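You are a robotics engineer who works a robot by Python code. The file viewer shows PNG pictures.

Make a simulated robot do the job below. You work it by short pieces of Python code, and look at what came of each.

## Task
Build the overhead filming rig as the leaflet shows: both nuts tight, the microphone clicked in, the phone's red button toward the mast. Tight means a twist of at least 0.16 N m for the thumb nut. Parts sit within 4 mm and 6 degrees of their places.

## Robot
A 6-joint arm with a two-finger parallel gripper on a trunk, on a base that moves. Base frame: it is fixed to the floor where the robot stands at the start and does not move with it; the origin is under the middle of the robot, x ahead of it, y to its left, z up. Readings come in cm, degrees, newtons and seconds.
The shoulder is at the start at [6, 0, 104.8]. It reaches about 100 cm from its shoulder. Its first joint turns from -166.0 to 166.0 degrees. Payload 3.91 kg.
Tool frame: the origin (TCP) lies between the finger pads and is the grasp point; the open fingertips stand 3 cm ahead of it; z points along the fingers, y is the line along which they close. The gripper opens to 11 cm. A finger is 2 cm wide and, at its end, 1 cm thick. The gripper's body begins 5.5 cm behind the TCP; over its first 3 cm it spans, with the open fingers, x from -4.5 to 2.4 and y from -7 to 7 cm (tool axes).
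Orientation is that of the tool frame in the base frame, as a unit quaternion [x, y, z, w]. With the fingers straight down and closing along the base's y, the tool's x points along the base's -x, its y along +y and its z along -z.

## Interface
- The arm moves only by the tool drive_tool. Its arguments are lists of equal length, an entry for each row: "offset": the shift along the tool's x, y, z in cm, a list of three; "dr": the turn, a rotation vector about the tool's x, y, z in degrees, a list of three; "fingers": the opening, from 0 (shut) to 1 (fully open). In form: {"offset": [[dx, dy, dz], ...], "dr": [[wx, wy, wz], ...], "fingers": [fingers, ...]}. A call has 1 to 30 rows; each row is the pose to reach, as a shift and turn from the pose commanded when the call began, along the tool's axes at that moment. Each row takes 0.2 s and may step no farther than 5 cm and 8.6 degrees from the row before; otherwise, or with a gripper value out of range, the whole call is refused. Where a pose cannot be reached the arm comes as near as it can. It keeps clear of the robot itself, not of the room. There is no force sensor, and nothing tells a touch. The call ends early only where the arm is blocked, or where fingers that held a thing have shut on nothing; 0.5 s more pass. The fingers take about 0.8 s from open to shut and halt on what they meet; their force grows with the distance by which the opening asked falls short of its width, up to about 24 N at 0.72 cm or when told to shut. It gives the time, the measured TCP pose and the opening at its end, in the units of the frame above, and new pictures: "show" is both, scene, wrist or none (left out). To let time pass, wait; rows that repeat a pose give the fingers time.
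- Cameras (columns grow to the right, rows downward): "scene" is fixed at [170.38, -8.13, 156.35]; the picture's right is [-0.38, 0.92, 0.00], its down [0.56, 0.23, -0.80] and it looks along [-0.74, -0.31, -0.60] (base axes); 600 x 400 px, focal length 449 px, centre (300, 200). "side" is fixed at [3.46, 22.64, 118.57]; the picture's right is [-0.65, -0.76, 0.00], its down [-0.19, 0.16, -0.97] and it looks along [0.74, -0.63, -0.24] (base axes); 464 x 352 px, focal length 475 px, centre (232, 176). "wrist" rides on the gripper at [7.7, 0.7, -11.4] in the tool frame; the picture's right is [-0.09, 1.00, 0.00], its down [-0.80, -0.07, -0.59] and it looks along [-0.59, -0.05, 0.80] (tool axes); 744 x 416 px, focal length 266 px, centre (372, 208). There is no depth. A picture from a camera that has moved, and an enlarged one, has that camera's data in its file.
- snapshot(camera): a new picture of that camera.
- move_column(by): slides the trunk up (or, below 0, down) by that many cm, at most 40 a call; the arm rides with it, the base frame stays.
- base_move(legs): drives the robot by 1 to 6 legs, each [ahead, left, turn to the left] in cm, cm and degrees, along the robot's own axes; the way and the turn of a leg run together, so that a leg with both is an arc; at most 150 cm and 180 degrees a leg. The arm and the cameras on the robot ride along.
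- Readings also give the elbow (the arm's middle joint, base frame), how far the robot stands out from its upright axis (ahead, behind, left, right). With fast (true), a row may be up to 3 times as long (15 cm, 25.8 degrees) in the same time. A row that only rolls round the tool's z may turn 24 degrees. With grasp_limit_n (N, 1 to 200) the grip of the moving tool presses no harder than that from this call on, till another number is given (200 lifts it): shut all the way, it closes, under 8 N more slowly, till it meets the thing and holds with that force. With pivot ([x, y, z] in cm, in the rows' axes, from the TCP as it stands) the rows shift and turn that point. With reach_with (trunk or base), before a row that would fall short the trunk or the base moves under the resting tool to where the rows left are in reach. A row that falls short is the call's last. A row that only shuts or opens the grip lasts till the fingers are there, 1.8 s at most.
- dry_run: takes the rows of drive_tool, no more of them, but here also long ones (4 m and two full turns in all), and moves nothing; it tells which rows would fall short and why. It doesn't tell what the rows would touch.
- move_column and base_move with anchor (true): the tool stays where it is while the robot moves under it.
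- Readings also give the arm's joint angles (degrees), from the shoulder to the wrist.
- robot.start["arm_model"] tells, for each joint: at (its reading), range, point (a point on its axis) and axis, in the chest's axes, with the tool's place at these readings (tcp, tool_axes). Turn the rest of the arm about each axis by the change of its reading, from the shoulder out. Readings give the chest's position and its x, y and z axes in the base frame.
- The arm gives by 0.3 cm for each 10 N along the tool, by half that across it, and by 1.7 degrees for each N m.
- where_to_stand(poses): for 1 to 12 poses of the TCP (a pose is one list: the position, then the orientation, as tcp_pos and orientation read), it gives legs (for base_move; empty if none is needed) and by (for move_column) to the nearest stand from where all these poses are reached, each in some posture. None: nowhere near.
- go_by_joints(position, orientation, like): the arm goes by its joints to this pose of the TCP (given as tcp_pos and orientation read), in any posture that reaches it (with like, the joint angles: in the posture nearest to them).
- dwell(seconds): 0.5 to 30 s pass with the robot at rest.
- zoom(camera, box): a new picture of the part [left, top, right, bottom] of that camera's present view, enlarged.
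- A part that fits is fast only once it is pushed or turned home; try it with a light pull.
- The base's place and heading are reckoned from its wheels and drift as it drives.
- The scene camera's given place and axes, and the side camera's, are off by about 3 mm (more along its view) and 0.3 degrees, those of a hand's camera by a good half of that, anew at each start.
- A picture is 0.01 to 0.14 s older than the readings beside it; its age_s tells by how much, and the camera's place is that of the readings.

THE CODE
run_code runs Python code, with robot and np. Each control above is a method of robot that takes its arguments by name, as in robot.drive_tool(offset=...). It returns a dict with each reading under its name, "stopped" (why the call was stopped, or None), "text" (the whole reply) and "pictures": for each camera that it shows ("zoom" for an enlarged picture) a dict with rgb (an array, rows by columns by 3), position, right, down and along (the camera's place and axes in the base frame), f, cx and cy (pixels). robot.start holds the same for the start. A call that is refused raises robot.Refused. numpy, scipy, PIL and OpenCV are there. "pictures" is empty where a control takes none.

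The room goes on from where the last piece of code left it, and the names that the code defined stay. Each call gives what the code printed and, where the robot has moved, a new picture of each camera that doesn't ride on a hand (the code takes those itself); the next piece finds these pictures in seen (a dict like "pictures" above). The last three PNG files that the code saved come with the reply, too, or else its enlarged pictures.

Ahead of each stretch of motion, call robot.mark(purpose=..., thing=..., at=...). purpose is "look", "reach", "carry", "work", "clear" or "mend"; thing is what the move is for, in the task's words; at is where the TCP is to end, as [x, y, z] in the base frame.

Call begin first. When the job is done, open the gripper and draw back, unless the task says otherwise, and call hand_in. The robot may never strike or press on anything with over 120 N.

Request:
begin()

```text
The code runs in /workdir/runs/start0.
time_s: 0.0
tcp_pos: [50.4, 7.01, 108.41]
orientation: [0.0, 1.0, -0.001, 0.0]
width: 11.02
joint angles: [-17.4, 23.3, 0.0, 87.4, 0.0, 69.4, 17.4]
elbow: [17.94, 3.68, 146.37]
trunk travel left (down, up): [-46.3, 7.7]
robot x, y, heading: [0.04, -0.42, -0.1]
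stands out: [54.9, 28.0, 28.0, 28.0]
chest position: [0.07, 0.01, 104.88]
chest axes: [[1.0, 0.0, -0.0008], [0.0, 1.0, -0.0003], [0.0008, 0.0003, 1.0]]
at 0 s; pictures: scene, side
```

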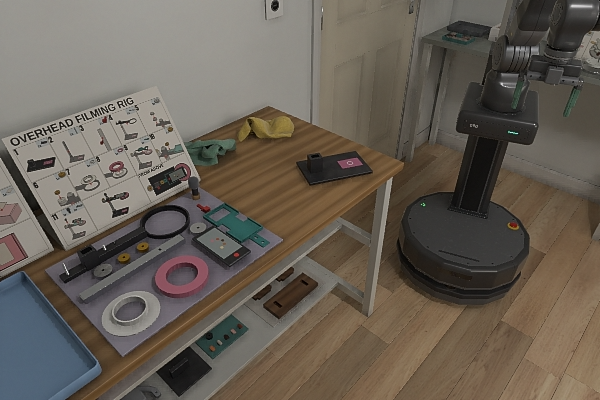

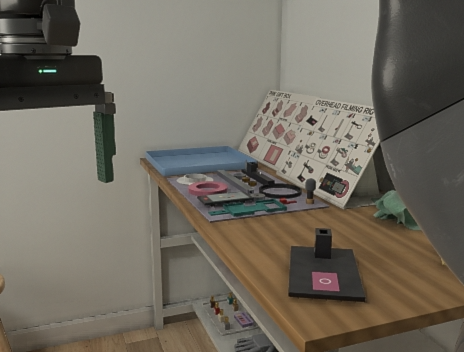

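```python
from PIL import Image
def save(p,name):
    Image.fromarray(p['rgb']).save(name)
r=robot.zoom(camera='scene',box=[0,80,210,260]); save(r['pictures']['zoom'],'a.png'); print(r['text'])
r=robot.zoom(camera='scene',box=[40,170,300,370]); save(r['pictures']['zoom'],'b.png')
print(robot.start.keys()); print(robot.start['arm_model'])
print({k:v for k,v in r['pictures']['zoom'].items() if k!='rgb'}, r['pictures']['zoom']['rgb'].shape)
```

```text
2.22 times; it has an f, cx and cy of its own
dict_keys(['stopped', 'text', 'time_s', 'tcp_pos', 'orientation', 'width', 'joint angles', 'elbow', 'trunk travel left (down, up)', 'robot x, y, heading', 'stands out', 'chest position', 'chest axes', 'pictures', 'arm_model'])
{'at': [-17.43, 23.28, 0.0, 87.37, 0.0, 69.35, 17.42], 'range': [[-164.0, 164.0], [-84.0, 118.0], [0.0, 0.0], [2.0, 152.0], [-164.0, 164.0], [-115.0, 115.0], [-172.0, 172.0]], 'point': [[5.93, -0.03, -17.98], [5.91, -0.03, 0.02], [10.77, 1.49, 11.87], [17.71, 3.67, 41.5], [26.32, 6.37, 32.77], [50.14, 7.02, 24.16], [50.14, 7.02, 17.16]], 'axis': [[0.0008, 0.0003, -1.0], [-0.2995, 0.9541, 0.0001], [0.0, 0.0, 0.0], [-0.2995, 0.9541, 0.0001], [0.8931, 0.2803, -0.3518], [-0.2995, 0.9541, 0.0], [0.0008, 0.0003, -1.0]], 'slides': [False, False, False, False, False, False, False], 'tcp': [50.15, 7.03, 3.66], 'tool_axes': [[-1.0, -0.0001, -0.0008], [-0.0001, 1.0, 0.0003], [0.0008, 0.0003, -1.0]]}
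{'position': array([170.38,  -8.13, 156.35]), 'right': array([-0.3841,  0.9233,  0.    ]), 'down': array([ 0.5577,  0.232 , -0.797 ]), 'along': array([-0.7359, -0.3061, -0.604 ]), 'f': 898.2, 'cx': 560.0, 'cy': 60.0, 'age_s': 0.023} (400, 600, 3)
at 0 s; pictures: a.png, b.png
```

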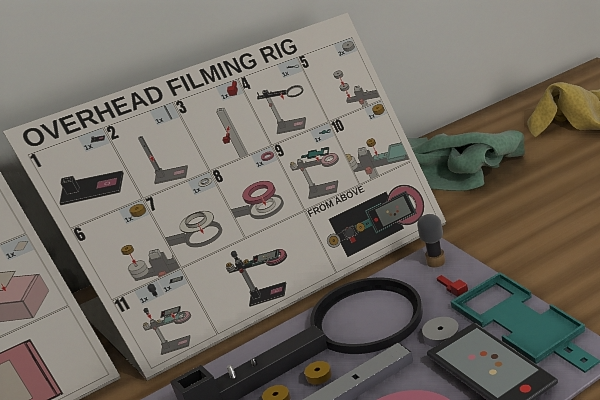

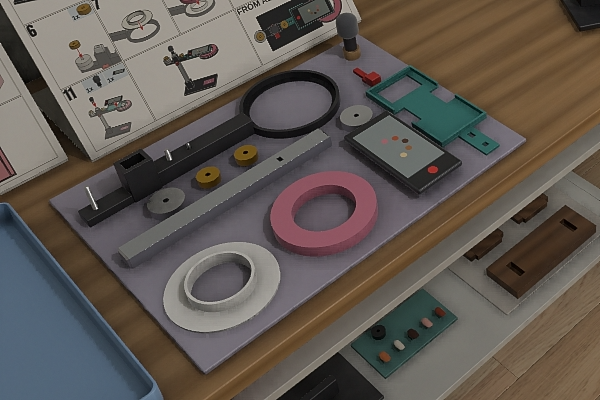

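```python
def zs(cam,box,name,scale=2):
    r=robot.zoom(camera=cam,box=box); p=r['pictures']['zoom']
    im=Image.fromarray(p['rgb']); im=im.resize((int(im.width*scale),int(im.height*scale)),Image.LANCZOS); im.save(name); return p
zs('scene',[5,115,105,182],'a.png')
zs('scene',[80,90,180,157],'b.png')
zs('scene',[25,160,125,227],'c.png')
```

```text
at 0 s; pictures: a.png, b.png, c.png
```

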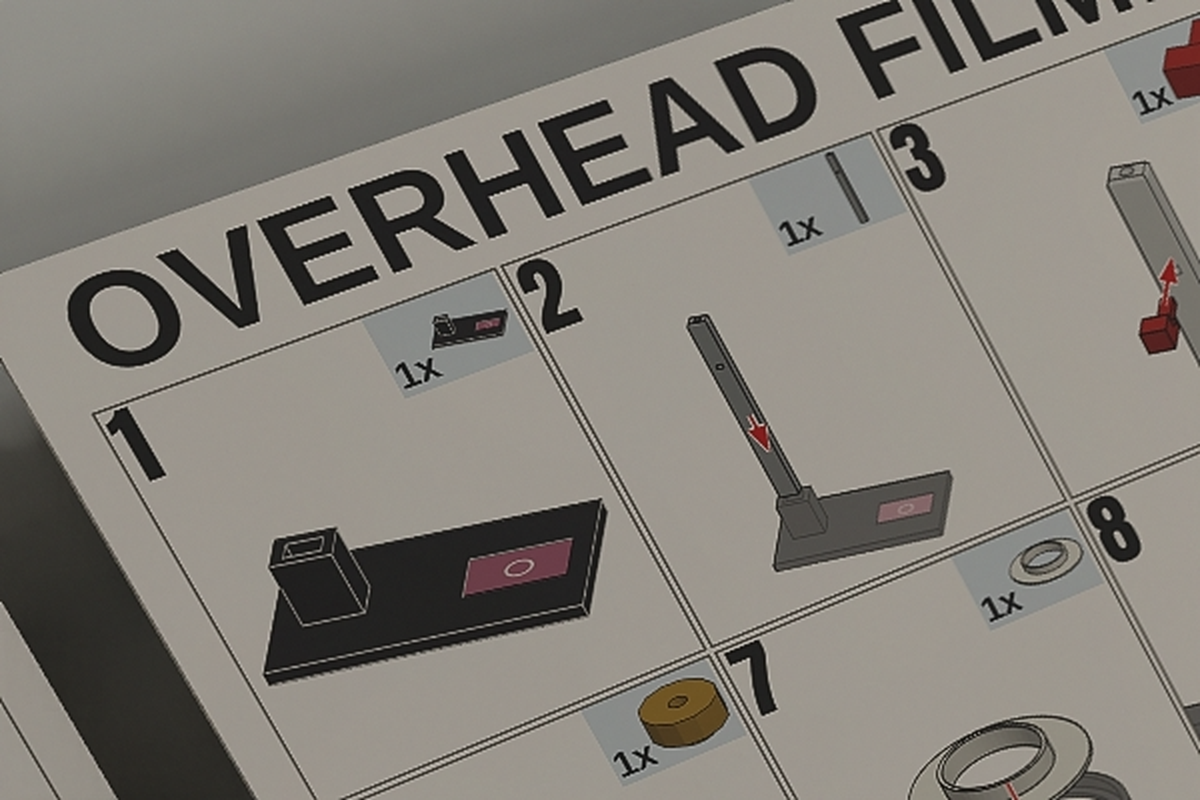

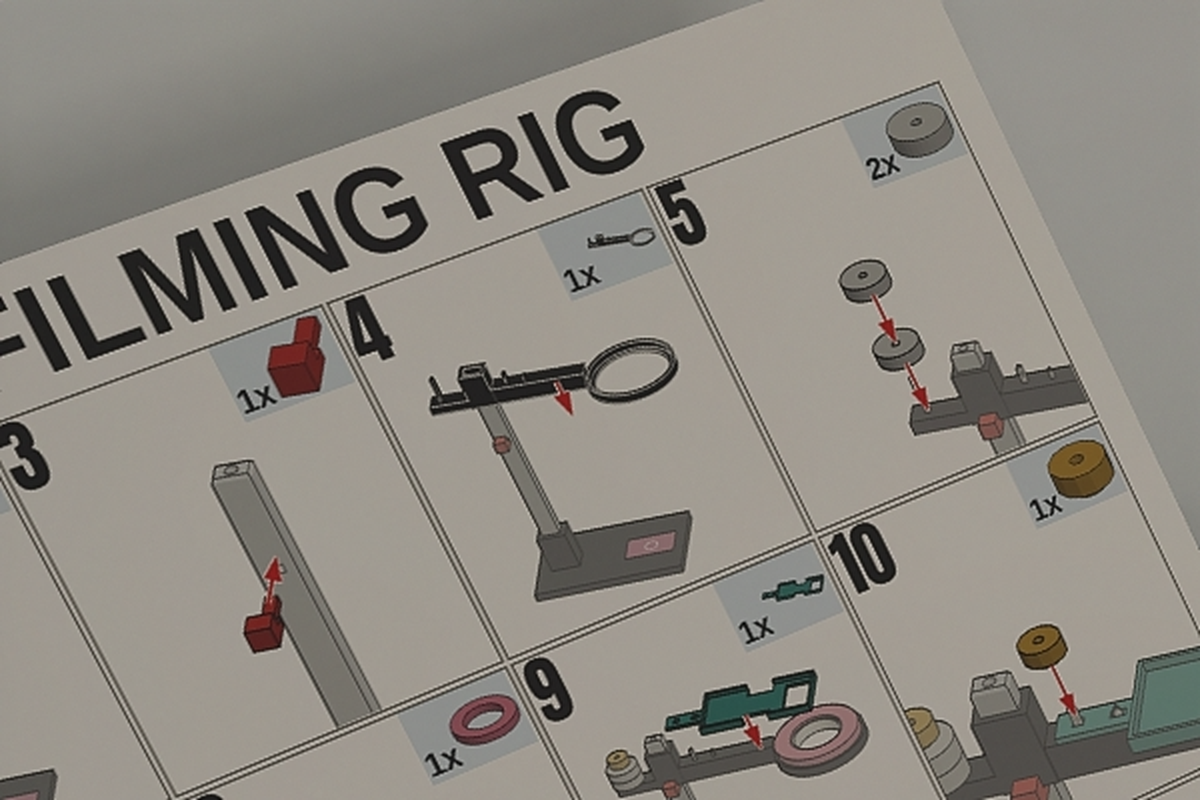

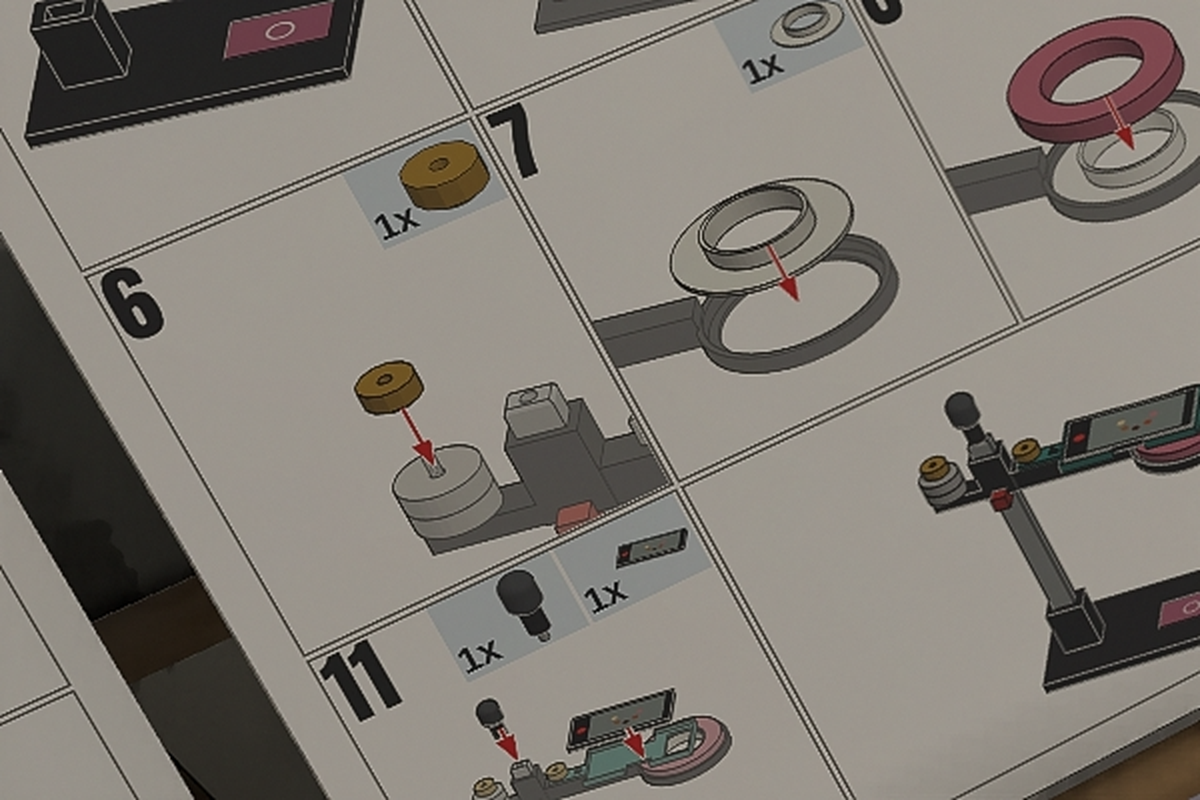

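```python
zs('scene',[100,125,200,192],'a.png')
zs('scene',[45,185,145,252],'b.png')
zs('scene',[130,155,205,205],'c.png')
```

```text
at 0 s; pictures: a.png, b.png, c.png
```

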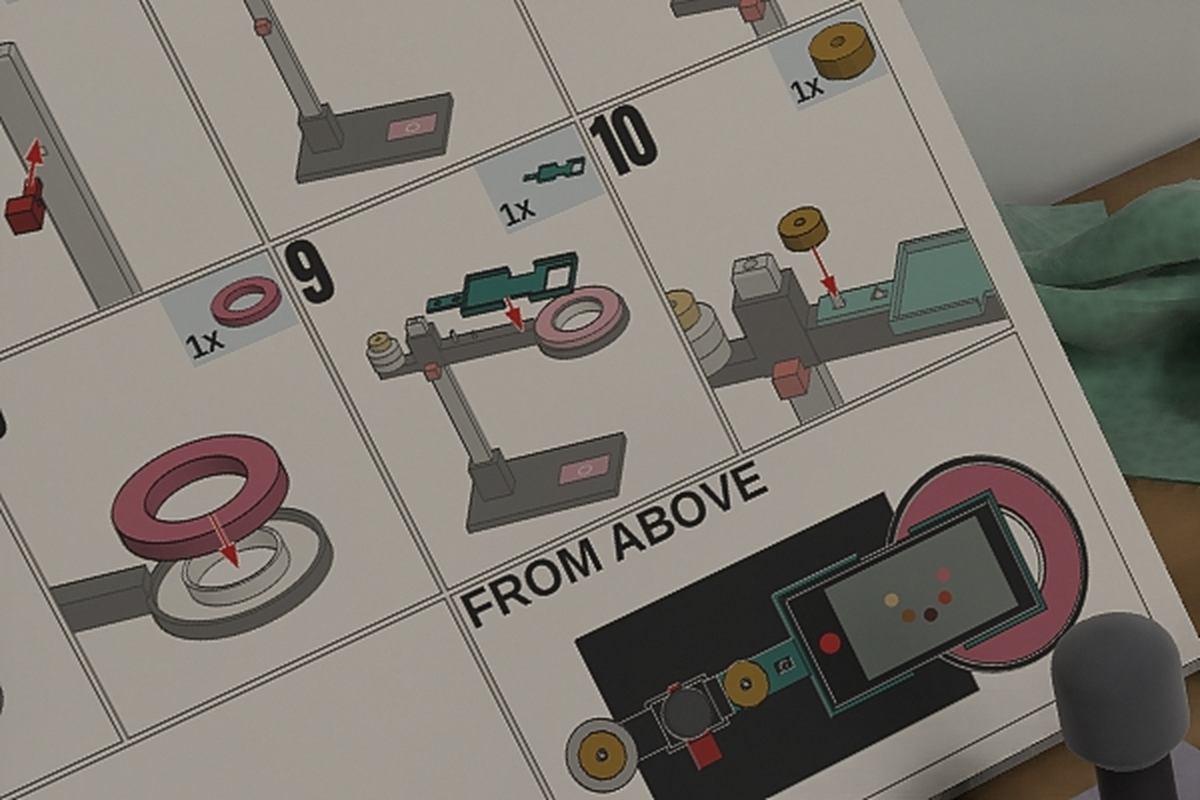

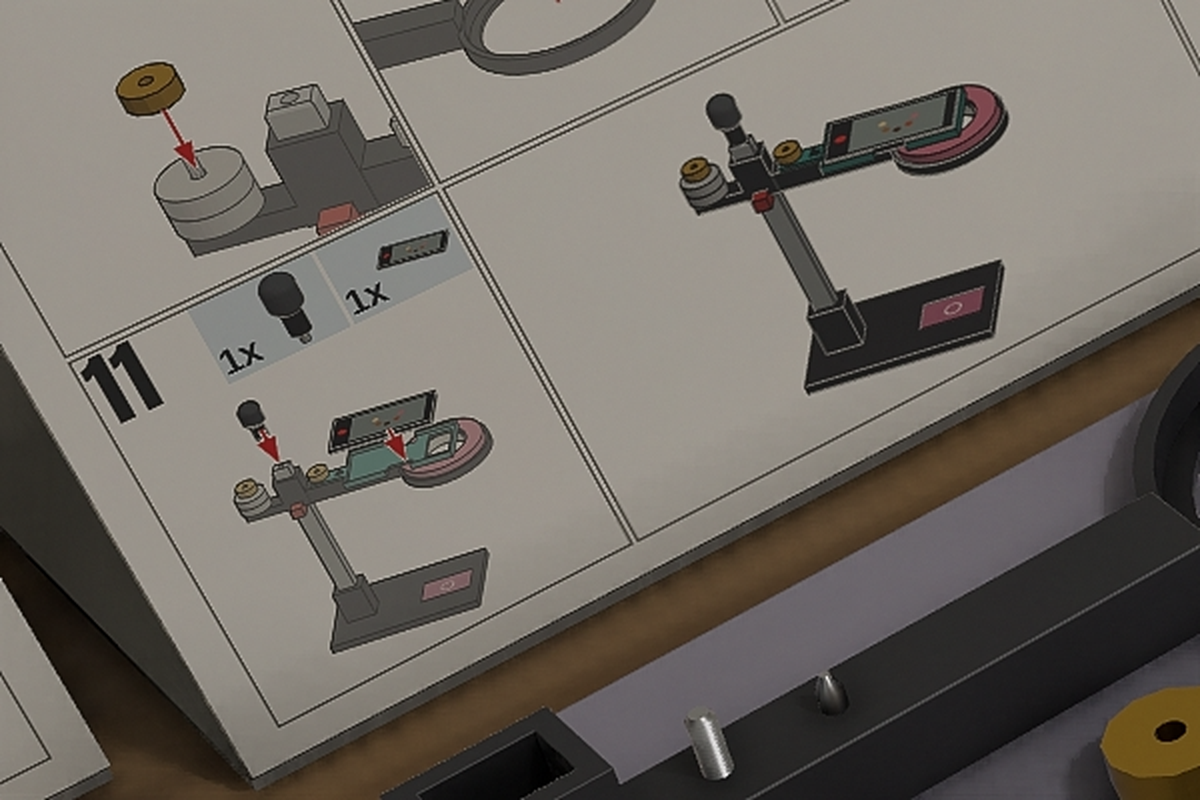

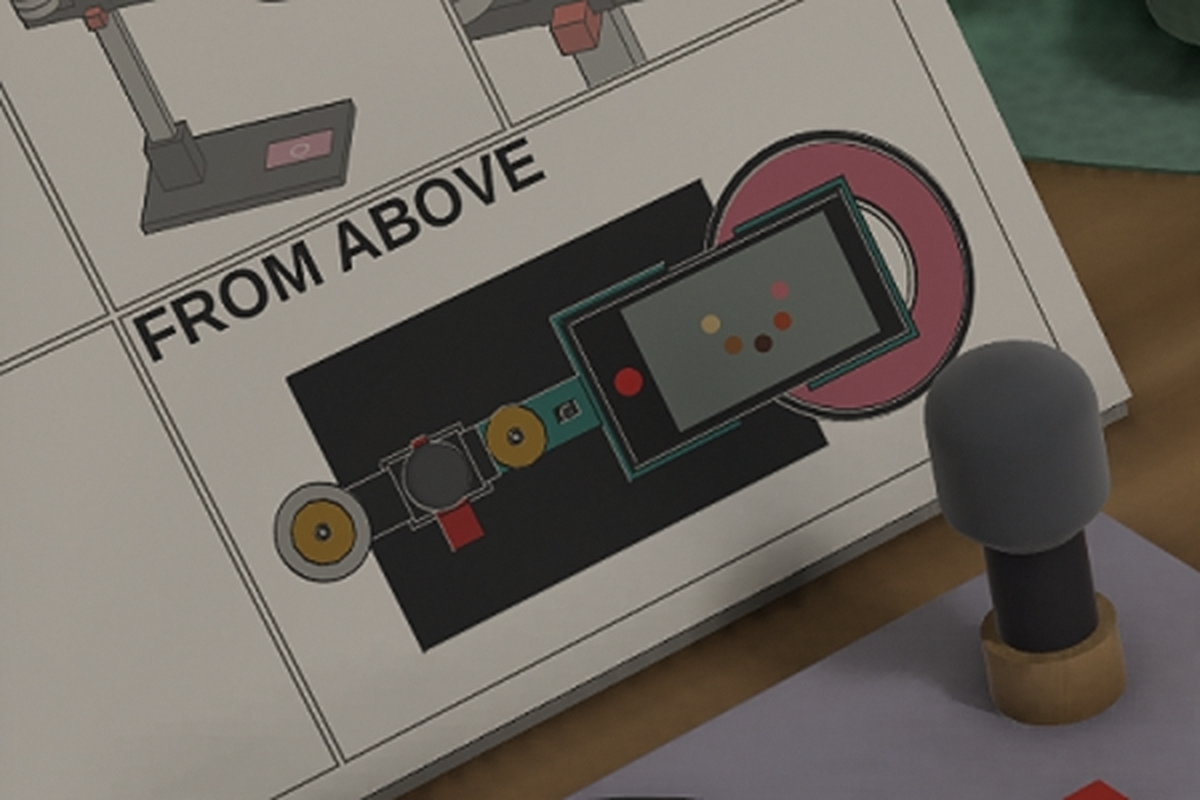

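```python
Z={}
Z['s1']=zs('scene',[55,225,155,292],'a.png')
Z['s2']=zs('scene',[125,195,225,262],'b.png')
Z['s3']=zs('scene',[180,195,280,262],'c.png')
```

```text
at 0 s; pictures: a.png, b.png, c.png
```

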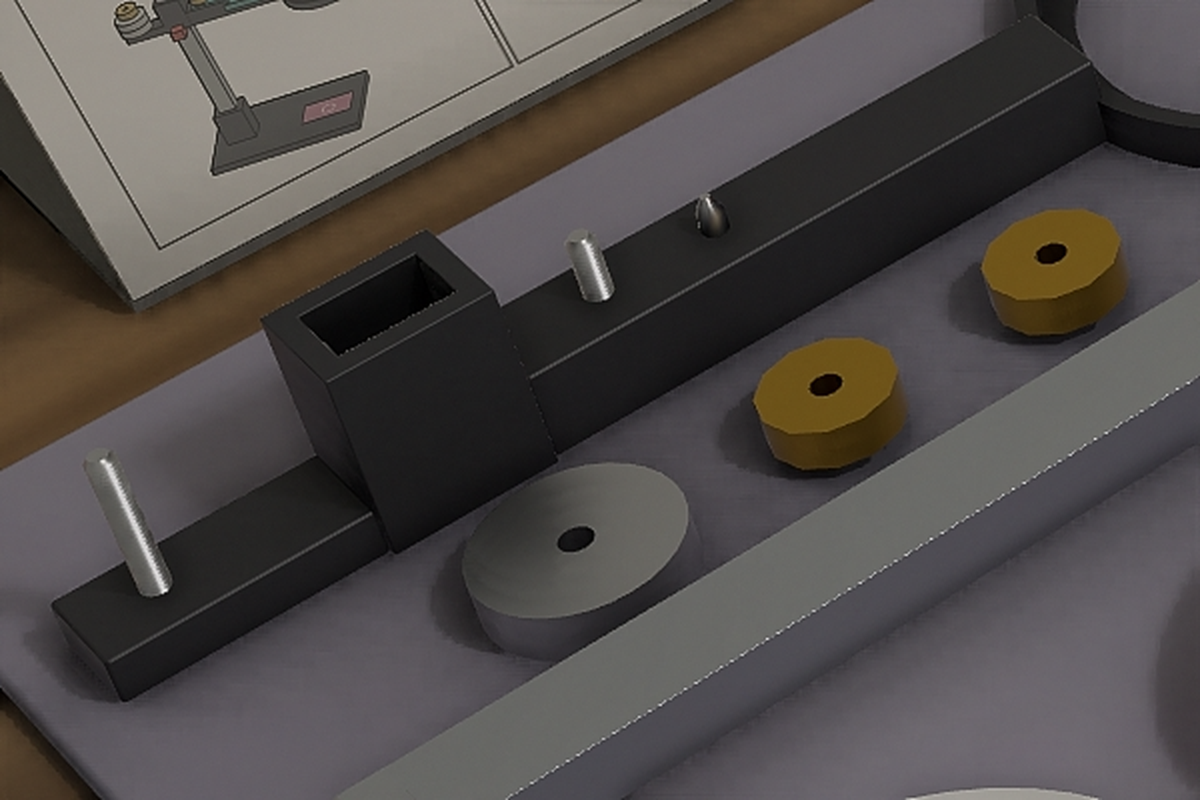

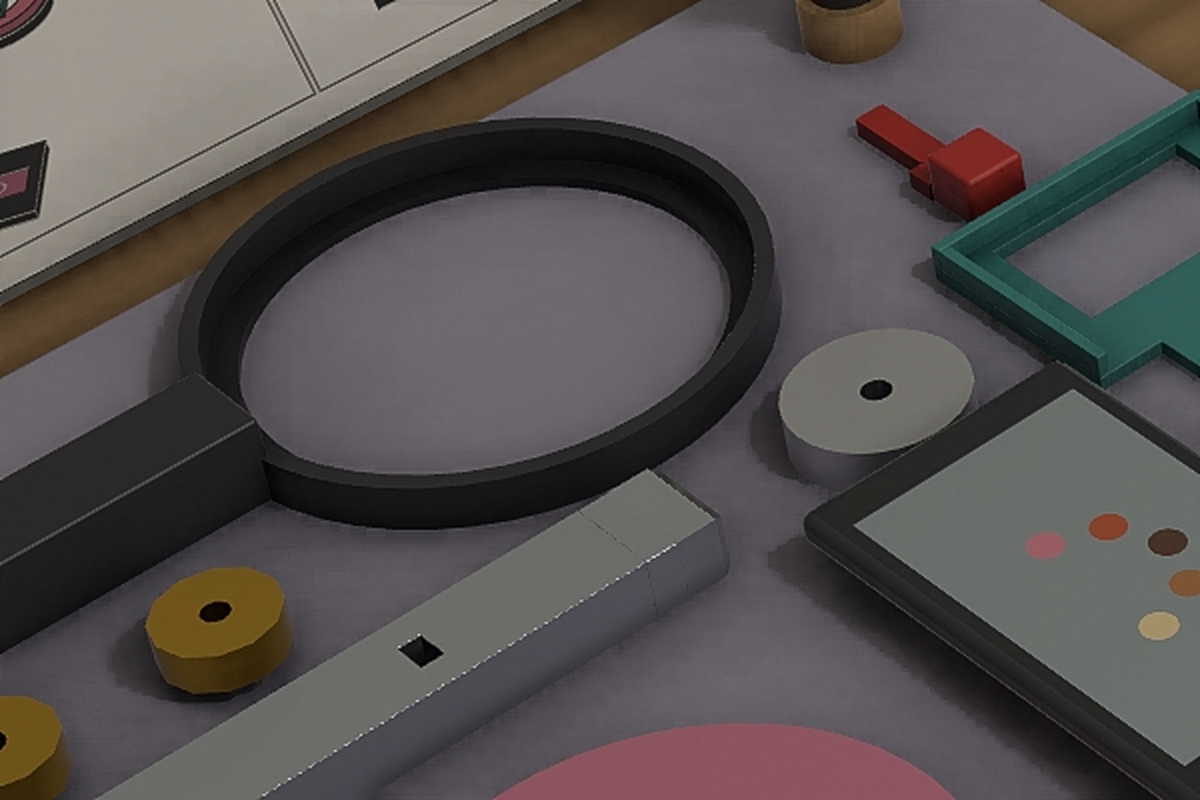

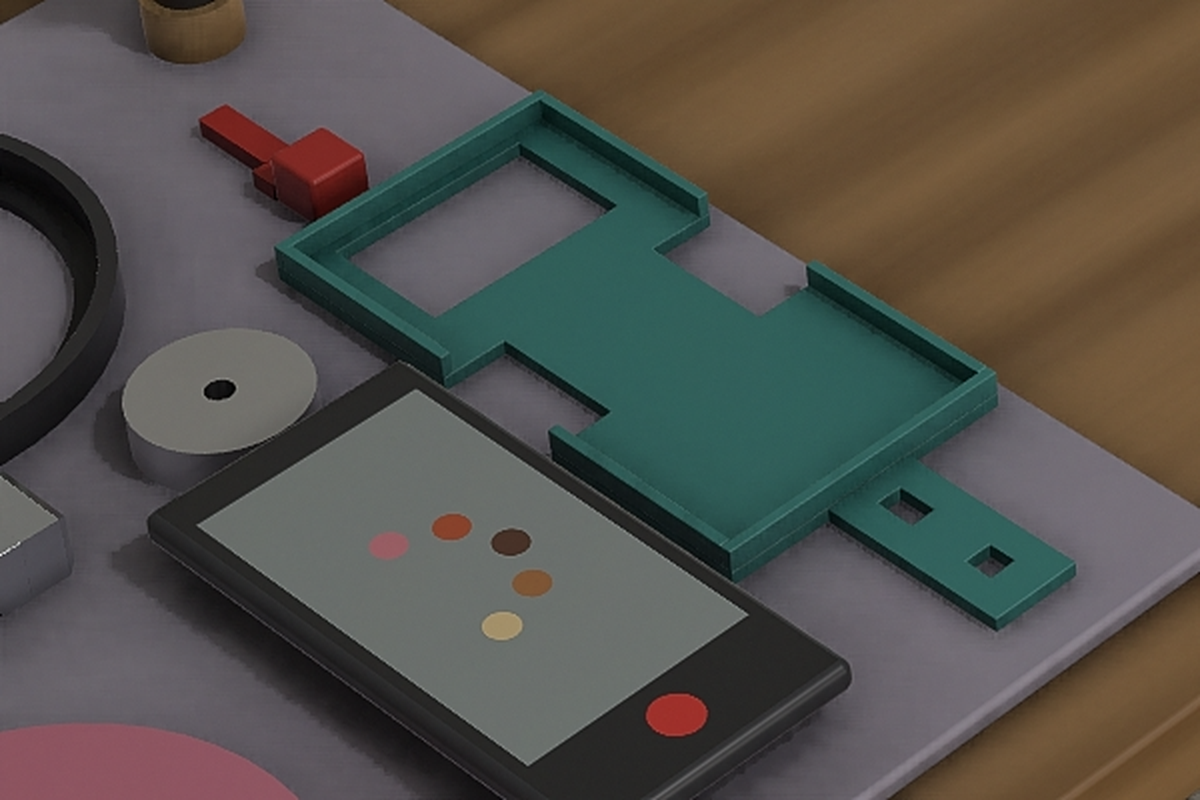

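```python
Z['s4']=zs('scene',[70,275,170,342],'a.png')
Z['s5']=zs('scene',[140,240,240,307],'b.png')
Z['s6']=zs('scene',[285,135,385,202],'c.png')
```

```text
at 0 s; pictures: a.png, b.png, c.png
```

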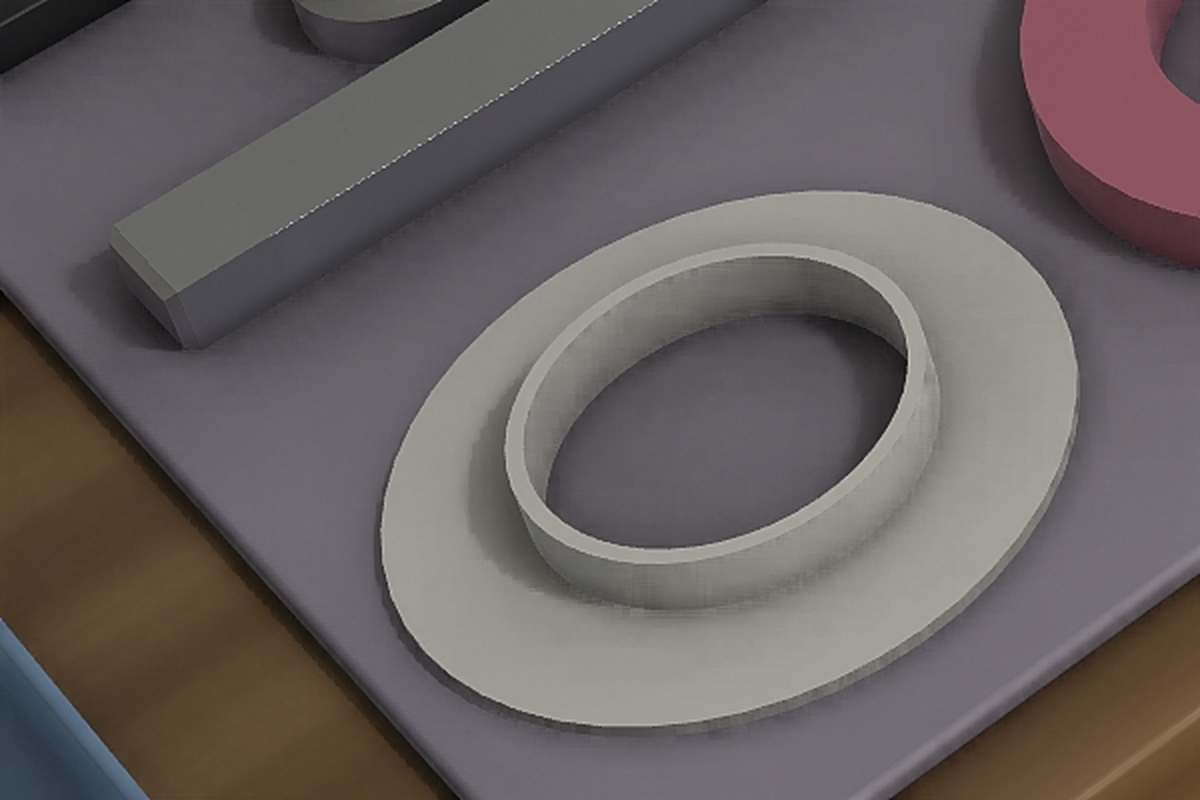

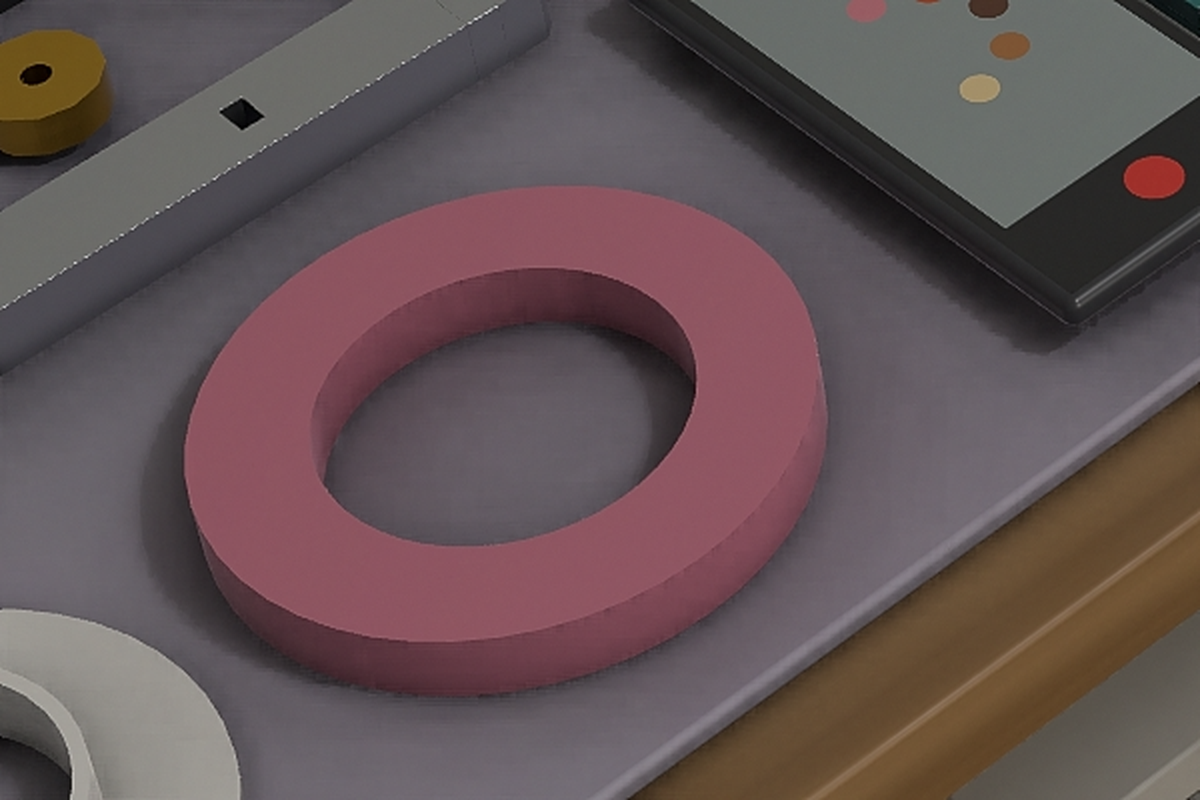

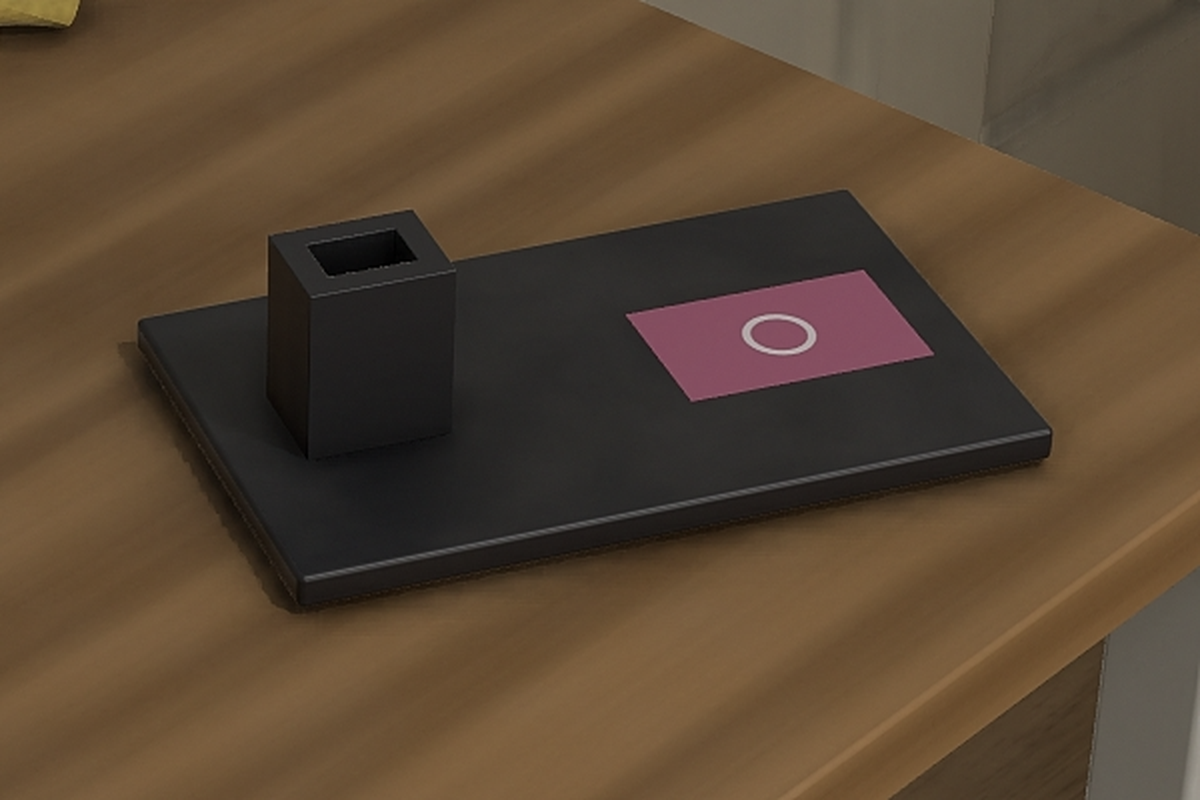

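```python
Z['d1']=zs('side',[275,222,380,302],'a.png',2.5)
Z['d2']=zs('side',[165,150,255,218],'b.png',2.5)
Z['d3']=zs('side',[235,155,325,223],'c.png',2.5)
```

```text
at 0 s; pictures: a.png, b.png, c.png
```

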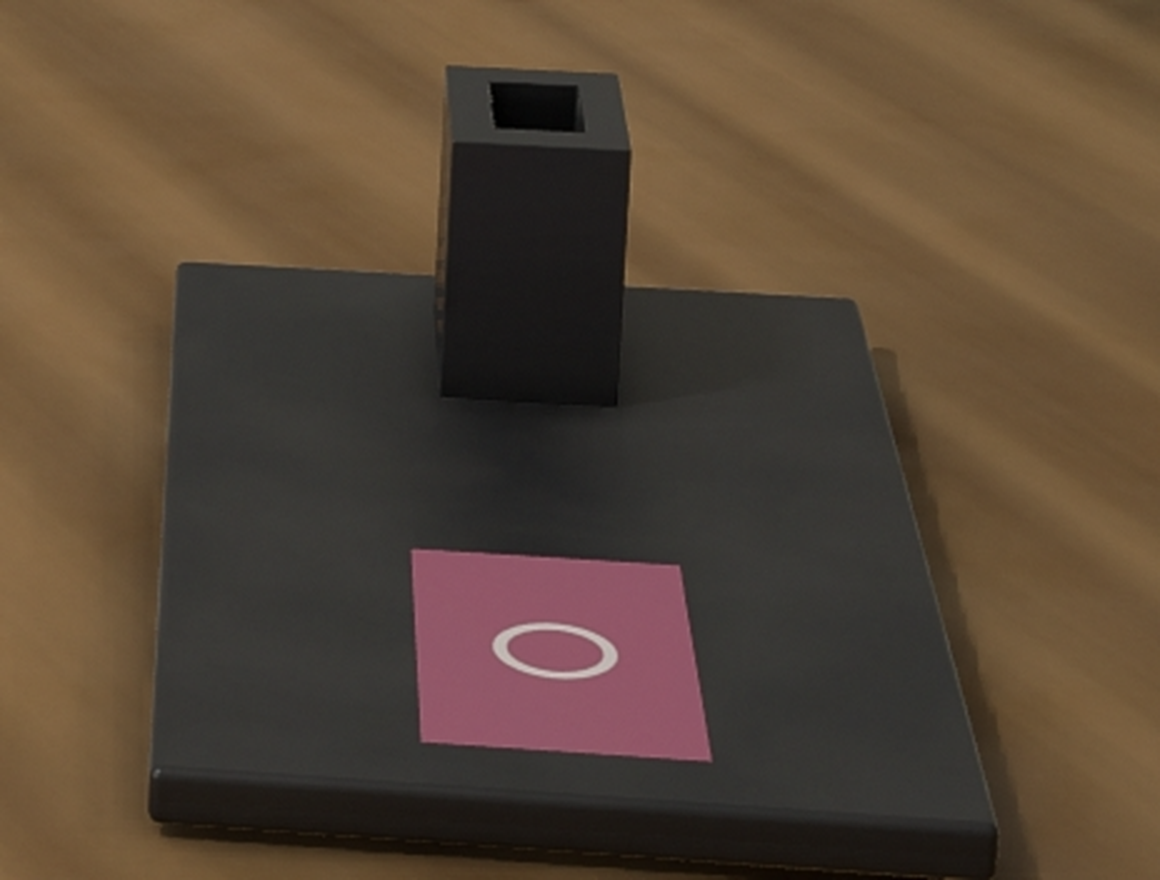

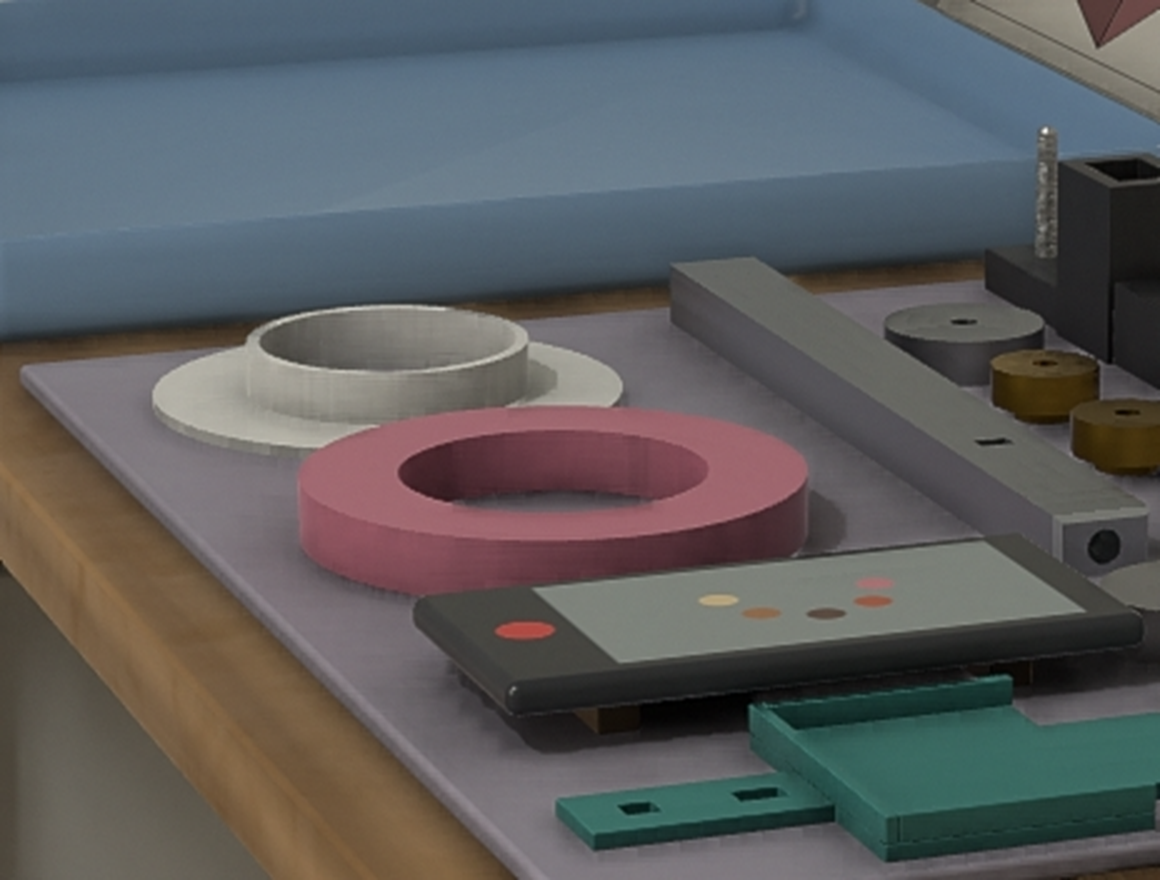

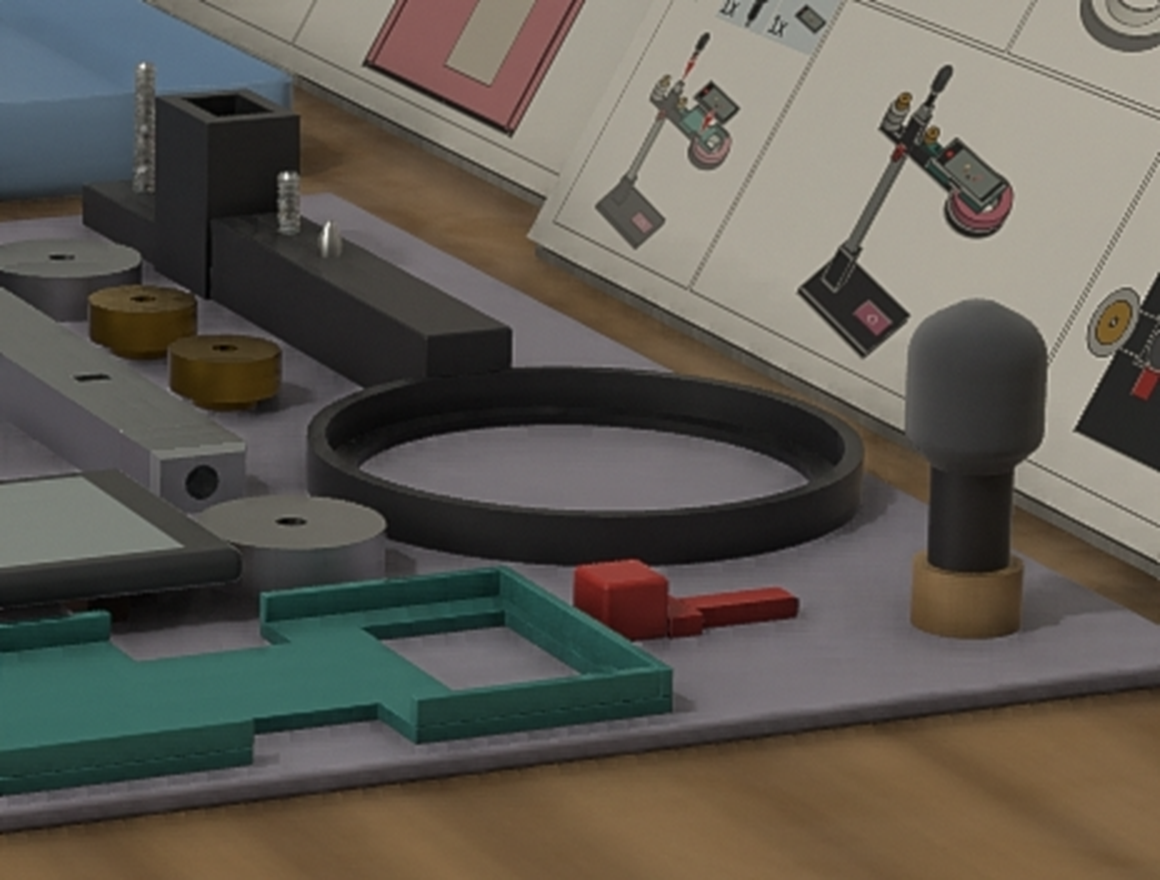

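```python
from scipy.spatial.transform import Rotation as Rot, Slerp
np.set_printoptions(precision=2,suppress=True,linewidth=150)
for k in Z: Z[k]['sc']=2 if k[0]=='s' else 2.5
def zs(cam,box,name,scale=2):
    r=robot.zoom(camera=cam,box=[float(b) for b in box]); p=r['pictures']['zoom']; p['sc']=scale
    if name:
        im=Image.fromarray(p['rgb']); im=im.resize((int(im.width*scale),int(im.height*scale)),Image.LANCZOS); im.save(name)
    return p
def ray(p,uv):
    s=p.get('sc',1); u,v=uv[0]/s,uv[1]/s
    d=np.array(p['along'])+np.array(p['right'])*(u-p['cx'])/p['f']+np.array(p['down'])*(v-p['cy'])/p['f']
    return np.array(p['position'],float),d/np.linalg.norm(d)
def proj(p,X):
    d=np.asarray(X,float)-p['position']; z=d@np.array(p['along']); s=p.get('sc',1)
    return np.stack([(p['cx']+p['f']*(d@np.array(p['right']))/z)*s,(p['cy']+p['f']*(d@np.array(p['down']))/z)*s],-1)
def onz(p,uv,z):
    o,d=ray(p,uv); return o+d*(z-o[2])/d[2]
def tri(*obs):
    A=np.zeros((3,3));b=np.zeros(3);L=[]
    for p,uv in obs:
        o,d=ray(p,uv);M=np.eye(3)-np.outer(d,d);A+=M;b+=M@o;L.append((M,o))
    X=np.linalg.solve(A,b); return X,np.array([np.linalg.norm(M@(X-o)) for M,o in L])
for k in Z: print(k,Z[k]['rgb'].shape,Z[k]['f'],Z[k]['cx'],Z[k]['cy'])
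T=lambda n,a,u,b,v: print(n,*tri((Z[a],u),(Z[b],v)))
T('target','s6',(779,334),'d1',(555,651))
T('pink1','s6',(626,315),'d1',(681,565))
T('pink2','s6',(692,401),'d1',(412,549))
T('pink3','s6',(934,353),'d1',(421,742))
T('pink4','s6',(864,270),'d1',(712,761))
T('sock1','s6',(268,235),'d1',(617,73))
T('sock2','s6',(311,297),'d1',(446,66))
T('sock3','s6',(456,269),'d1',(455,143))
T('sock4','s6',(413,209),'d1',(631,150))
T('in1','s6',(307,245),'d1',(578,86))
T('in2','s6',(329,277),'d1',(490,82))
T('in3','s6',(418,260),'d1',(495,128))
T('in4','s6',(396,229),'d1',(585,132))
T('btn','s3',(677,715),'d2',(525,630))
T('pinkdot','s3',(389,546),'d2',(875,583))
T('hole1','s3',(990,561),'d2',(638,807))
T('hole2','s3',(906,507),'d2',(757,793))
T('masthole','s2',(421,650),'d3',(91,377))
T('w2','s2',(876,390),'d3',(291,521))
T('w1','s1',(575,538),'d3',(62,257))
T('n1','s1',(826,384),'d3',(143,298))
T('n2','s1',(1050,253),'d3',(225,348))
T('stud1','s1',(100,457),'d3',(145,64))
T('stud2','s1',(581,236),'d3',(289,173))
T('cone','s1',(706,195),'d3',(331,220))
```

```text
s1 (400, 600, 3) 2681.1 1464.2 -149.3
s2 (400, 600, 3) 2681.1 1046.3 29.9
s3 (400, 600, 3) 2681.1 717.9 29.9
s4 (400, 600, 3) 2681.1 1374.6 -447.8
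s5 (400, 600, 3) 2681.1 956.7 -238.8
s6 (400, 600, 3) 2681.1 91.0 388.1
d1 (352, 464, 3) 2089.3 -188.2 -202.4
d2 (352, 464, 3) 2448.1 345.4 134.8
d3 (352, 464, 3) 2448.1 -15.5 109.0
target [ 52.26 -40.15  79.48] [0.27 0.27]
pink1 [ 52.9  -44.23  79.48] [0.28 0.28]
pink2 [ 56.24 -41.27  79.48] [0.27 0.27]
pink3 [ 51.6  -36.06  79.5 ] [0.26 0.26]
pink4 [ 48.26 -39.    79.49] [0.29 0.29]
sock1 [ 60.35 -51.61  84.42] [0.23 0.23]
sock2 [ 62.68 -49.51  84.4 ] [0.24 0.24]
sock3 [ 60.01 -46.6   84.39] [0.23 0.23]
sock4 [ 57.7  -48.64  84.42] [0.25 0.25]
in1 [ 60.4  -50.52  84.41] [0.24 0.24]
in2 [ 61.59 -49.45  84.39] [0.25 0.25]
in3 [ 59.98 -47.65  84.41] [0.25 0.25]
in4 [ 58.79 -48.7   84.42] [0.25 0.25]
btn [103.92 -52.49  80.58] [0.23 0.23]
pinkdot [101.8  -60.51  80.58] [0.22 0.22]
hole1 [ 96.11 -49.41  79.26] [0.23 0.23]
hole2 [ 95.27 -51.83  79.26] [0.22 0.22]
masthole [109.39 -70.68  80.5 ] [0.18 0.18]
w2 [ 98.42 -66.92  80.07] [0.21 0.21]
w1 [119.98 -79.01  80.12] [0.17 0.17]
n1 [114.8  -77.19  80.32] [0.18 0.18]
n2 [109.91 -75.51  80.29] [0.18 0.18]
stud1 [124.09 -85.55  83.66] [0.18 0.18]
stud2 [115.04 -82.42  82.72] [0.19 0.19]
cone [112.59 -81.58  82.05] [0.19 0.19]
at 0 s; pictures: none, as the robot has not moved
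```

```python
import cv2
S0=robot.start['pictures']['scene']; D0=robot.start['pictures']['side']
P=lambda n,a,u,z: print(n,onz(Z[a],u,z))
T('matcorner','s3',(1230,537),'d2',(560,930))
for n,u in dict(c1=(403,165),c2=(268,107),c3=(110,395)).items(): print(n,onz(S0,u,78.4))
print('leg',onz(S0,(368,317),0))
T('mast top face near','s2',(712,518),'d3',(152,456))
T('mast top face far','s2',(648,470),'d3',(244,445))
T('mast bot','s4',(179,290),'d2',(670,264))
T('mast bot','s4',(114,226),'d2',(752,256))
T('mast low','s4',(197,347),'d2',(670,322))
T('sleeve1','s1',(261,319),'d3',(241,88))
T('sleeve2','s1',(328,381),'d3',(156,97))
T('sleeve3','s1',(494,289),'d3',(208,124))
T('sleeve4','s1',(427,230),'d3',(299,115))
T('sleeve bot','s1',(556,460),'d3',(208,298))
T('bar end','s2',(255,421),'d3',(428,336))
T('bar end','s2',(196,373),'d3',(511,327))
T('tail','s1',(107,664),'d3',(83,187))
T('tail low','s1',(124,701),'d3',(83,224))
T('cradle c','s3',(541,90),'d3',(671,671))
T('cradle c','s3',(275,248),'d3',(505,566))
T('cradle c','s3',(733,553),'d2',(750,704))
T('cradle c','s3',(997,372),'d2',(888,817))
T('cradle c low','s3',(997,404),'d2',(888,860))
def topview(p,x0,x1,y0,y1,z,res=10):
    xs=np.arange(x0,x1,1/res); ys=np.arange(y1,y0,-1/res)
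    X,Y=np.meshgrid(xs,ys); W=np.stack([X,Y,np.full_like(X,z)],-1)
    q=dict(p);q['sc']=1; uv=proj(q,W).astype(np.float32)-0.5
    return cv2.remap(p['rgb'],uv[...,0],uv[...,1],cv2.INTER_CUBIC)
im=topview(S0,20,180,-120,10,79.5,6)
for x in range(20,180,20): cv2.line(im,((x-20)*6,0),((x-20)*6,779),(255,255,0),1); cv2.putText(im,str(x),((x-20)*6+2,12),0,.4,(255,255,0))
for y in range(0,-120,-20): cv2.line(im,(0,(10-y)*6),(959,(10-y)*6),(255,255,0),1); cv2.putText(im,str(y),(2,(10-y)*6-2),0,.4,(255,255,0))
Image.fromarray(im).save('a.png')
zs('scene',[380,0,600,200],'b.png')
w=robot.snapshot(camera='wrist')['pictures']['wrist']; save(w,'c.png'); print({k:v for k,v in w.items() if k!='rgb'})
```

```text
matcorner [ 92.96 -45.16  78.6 ] [0.07 0.07]
c1 [ 45.6 -24.3  78.4]
c2 [ 24.05 -82.7   78.4 ]
c3 [143.2  -57.03  78.4 ]
leg [ 45.4  -28.52   0.  ]
mast top face near [103.64 -67.52  80.39] [0.14 0.14]
mast top face far [102.88 -69.66  80.41] [0.16 0.16]
mast bot [128.63 -76.1   80.54] [0.17 0.17]
mast bot [127.91 -78.34  80.54] [0.18 0.18]
mast low [128.7  -76.18  78.95] [0.12 0.12]
sleeve1 [120.1  -85.43  83.72] [0.14 0.14]
sleeve2 [120.86 -83.06  83.66] [0.17 0.17]
sleeve3 [117.61 -81.96  83.65] [0.17 0.17]
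sleeve4 [116.79 -84.41  83.66] [0.18 0.18]
sleeve bot [117.63 -82.    78.96] [0.2 0.2]
bar end [105.31 -77.88  81.07] [0.22 0.22]
bar end [104.57 -79.98  81.11] [0.19 0.19]
tail [125.96 -85.    80.02] [0.15 0.15]
tail low [125.95 -85.01  78.98] [0.15 0.15]
cradle c [ 86.06 -66.07  79.81] [0.19 0.19]
cradle c [ 93.48 -68.67  79.82] [0.22 0.22]
cradle c [ 98.5  -54.25  79.85] [0.26 0.26]
cradle c [ 91.07 -51.72  79.82] [0.25 0.25]
cradle c low [ 91.1  -51.75  78.91] [0.25 0.25]
{'position': array([ 42.64,   7.68, 119.76]), 'right': array([ 0.09,  1.  , -0.  ]), 'down': array([ 0.8 , -0.07,  0.59]), 'along': array([ 0.59, -0.05, -0.8 ]), 'f': 266.4, 'cx': 372.0, 'cy': 208.0, 'age_s': 0.041}
at 0 s; pictures: a.png, b.png, c.png
```

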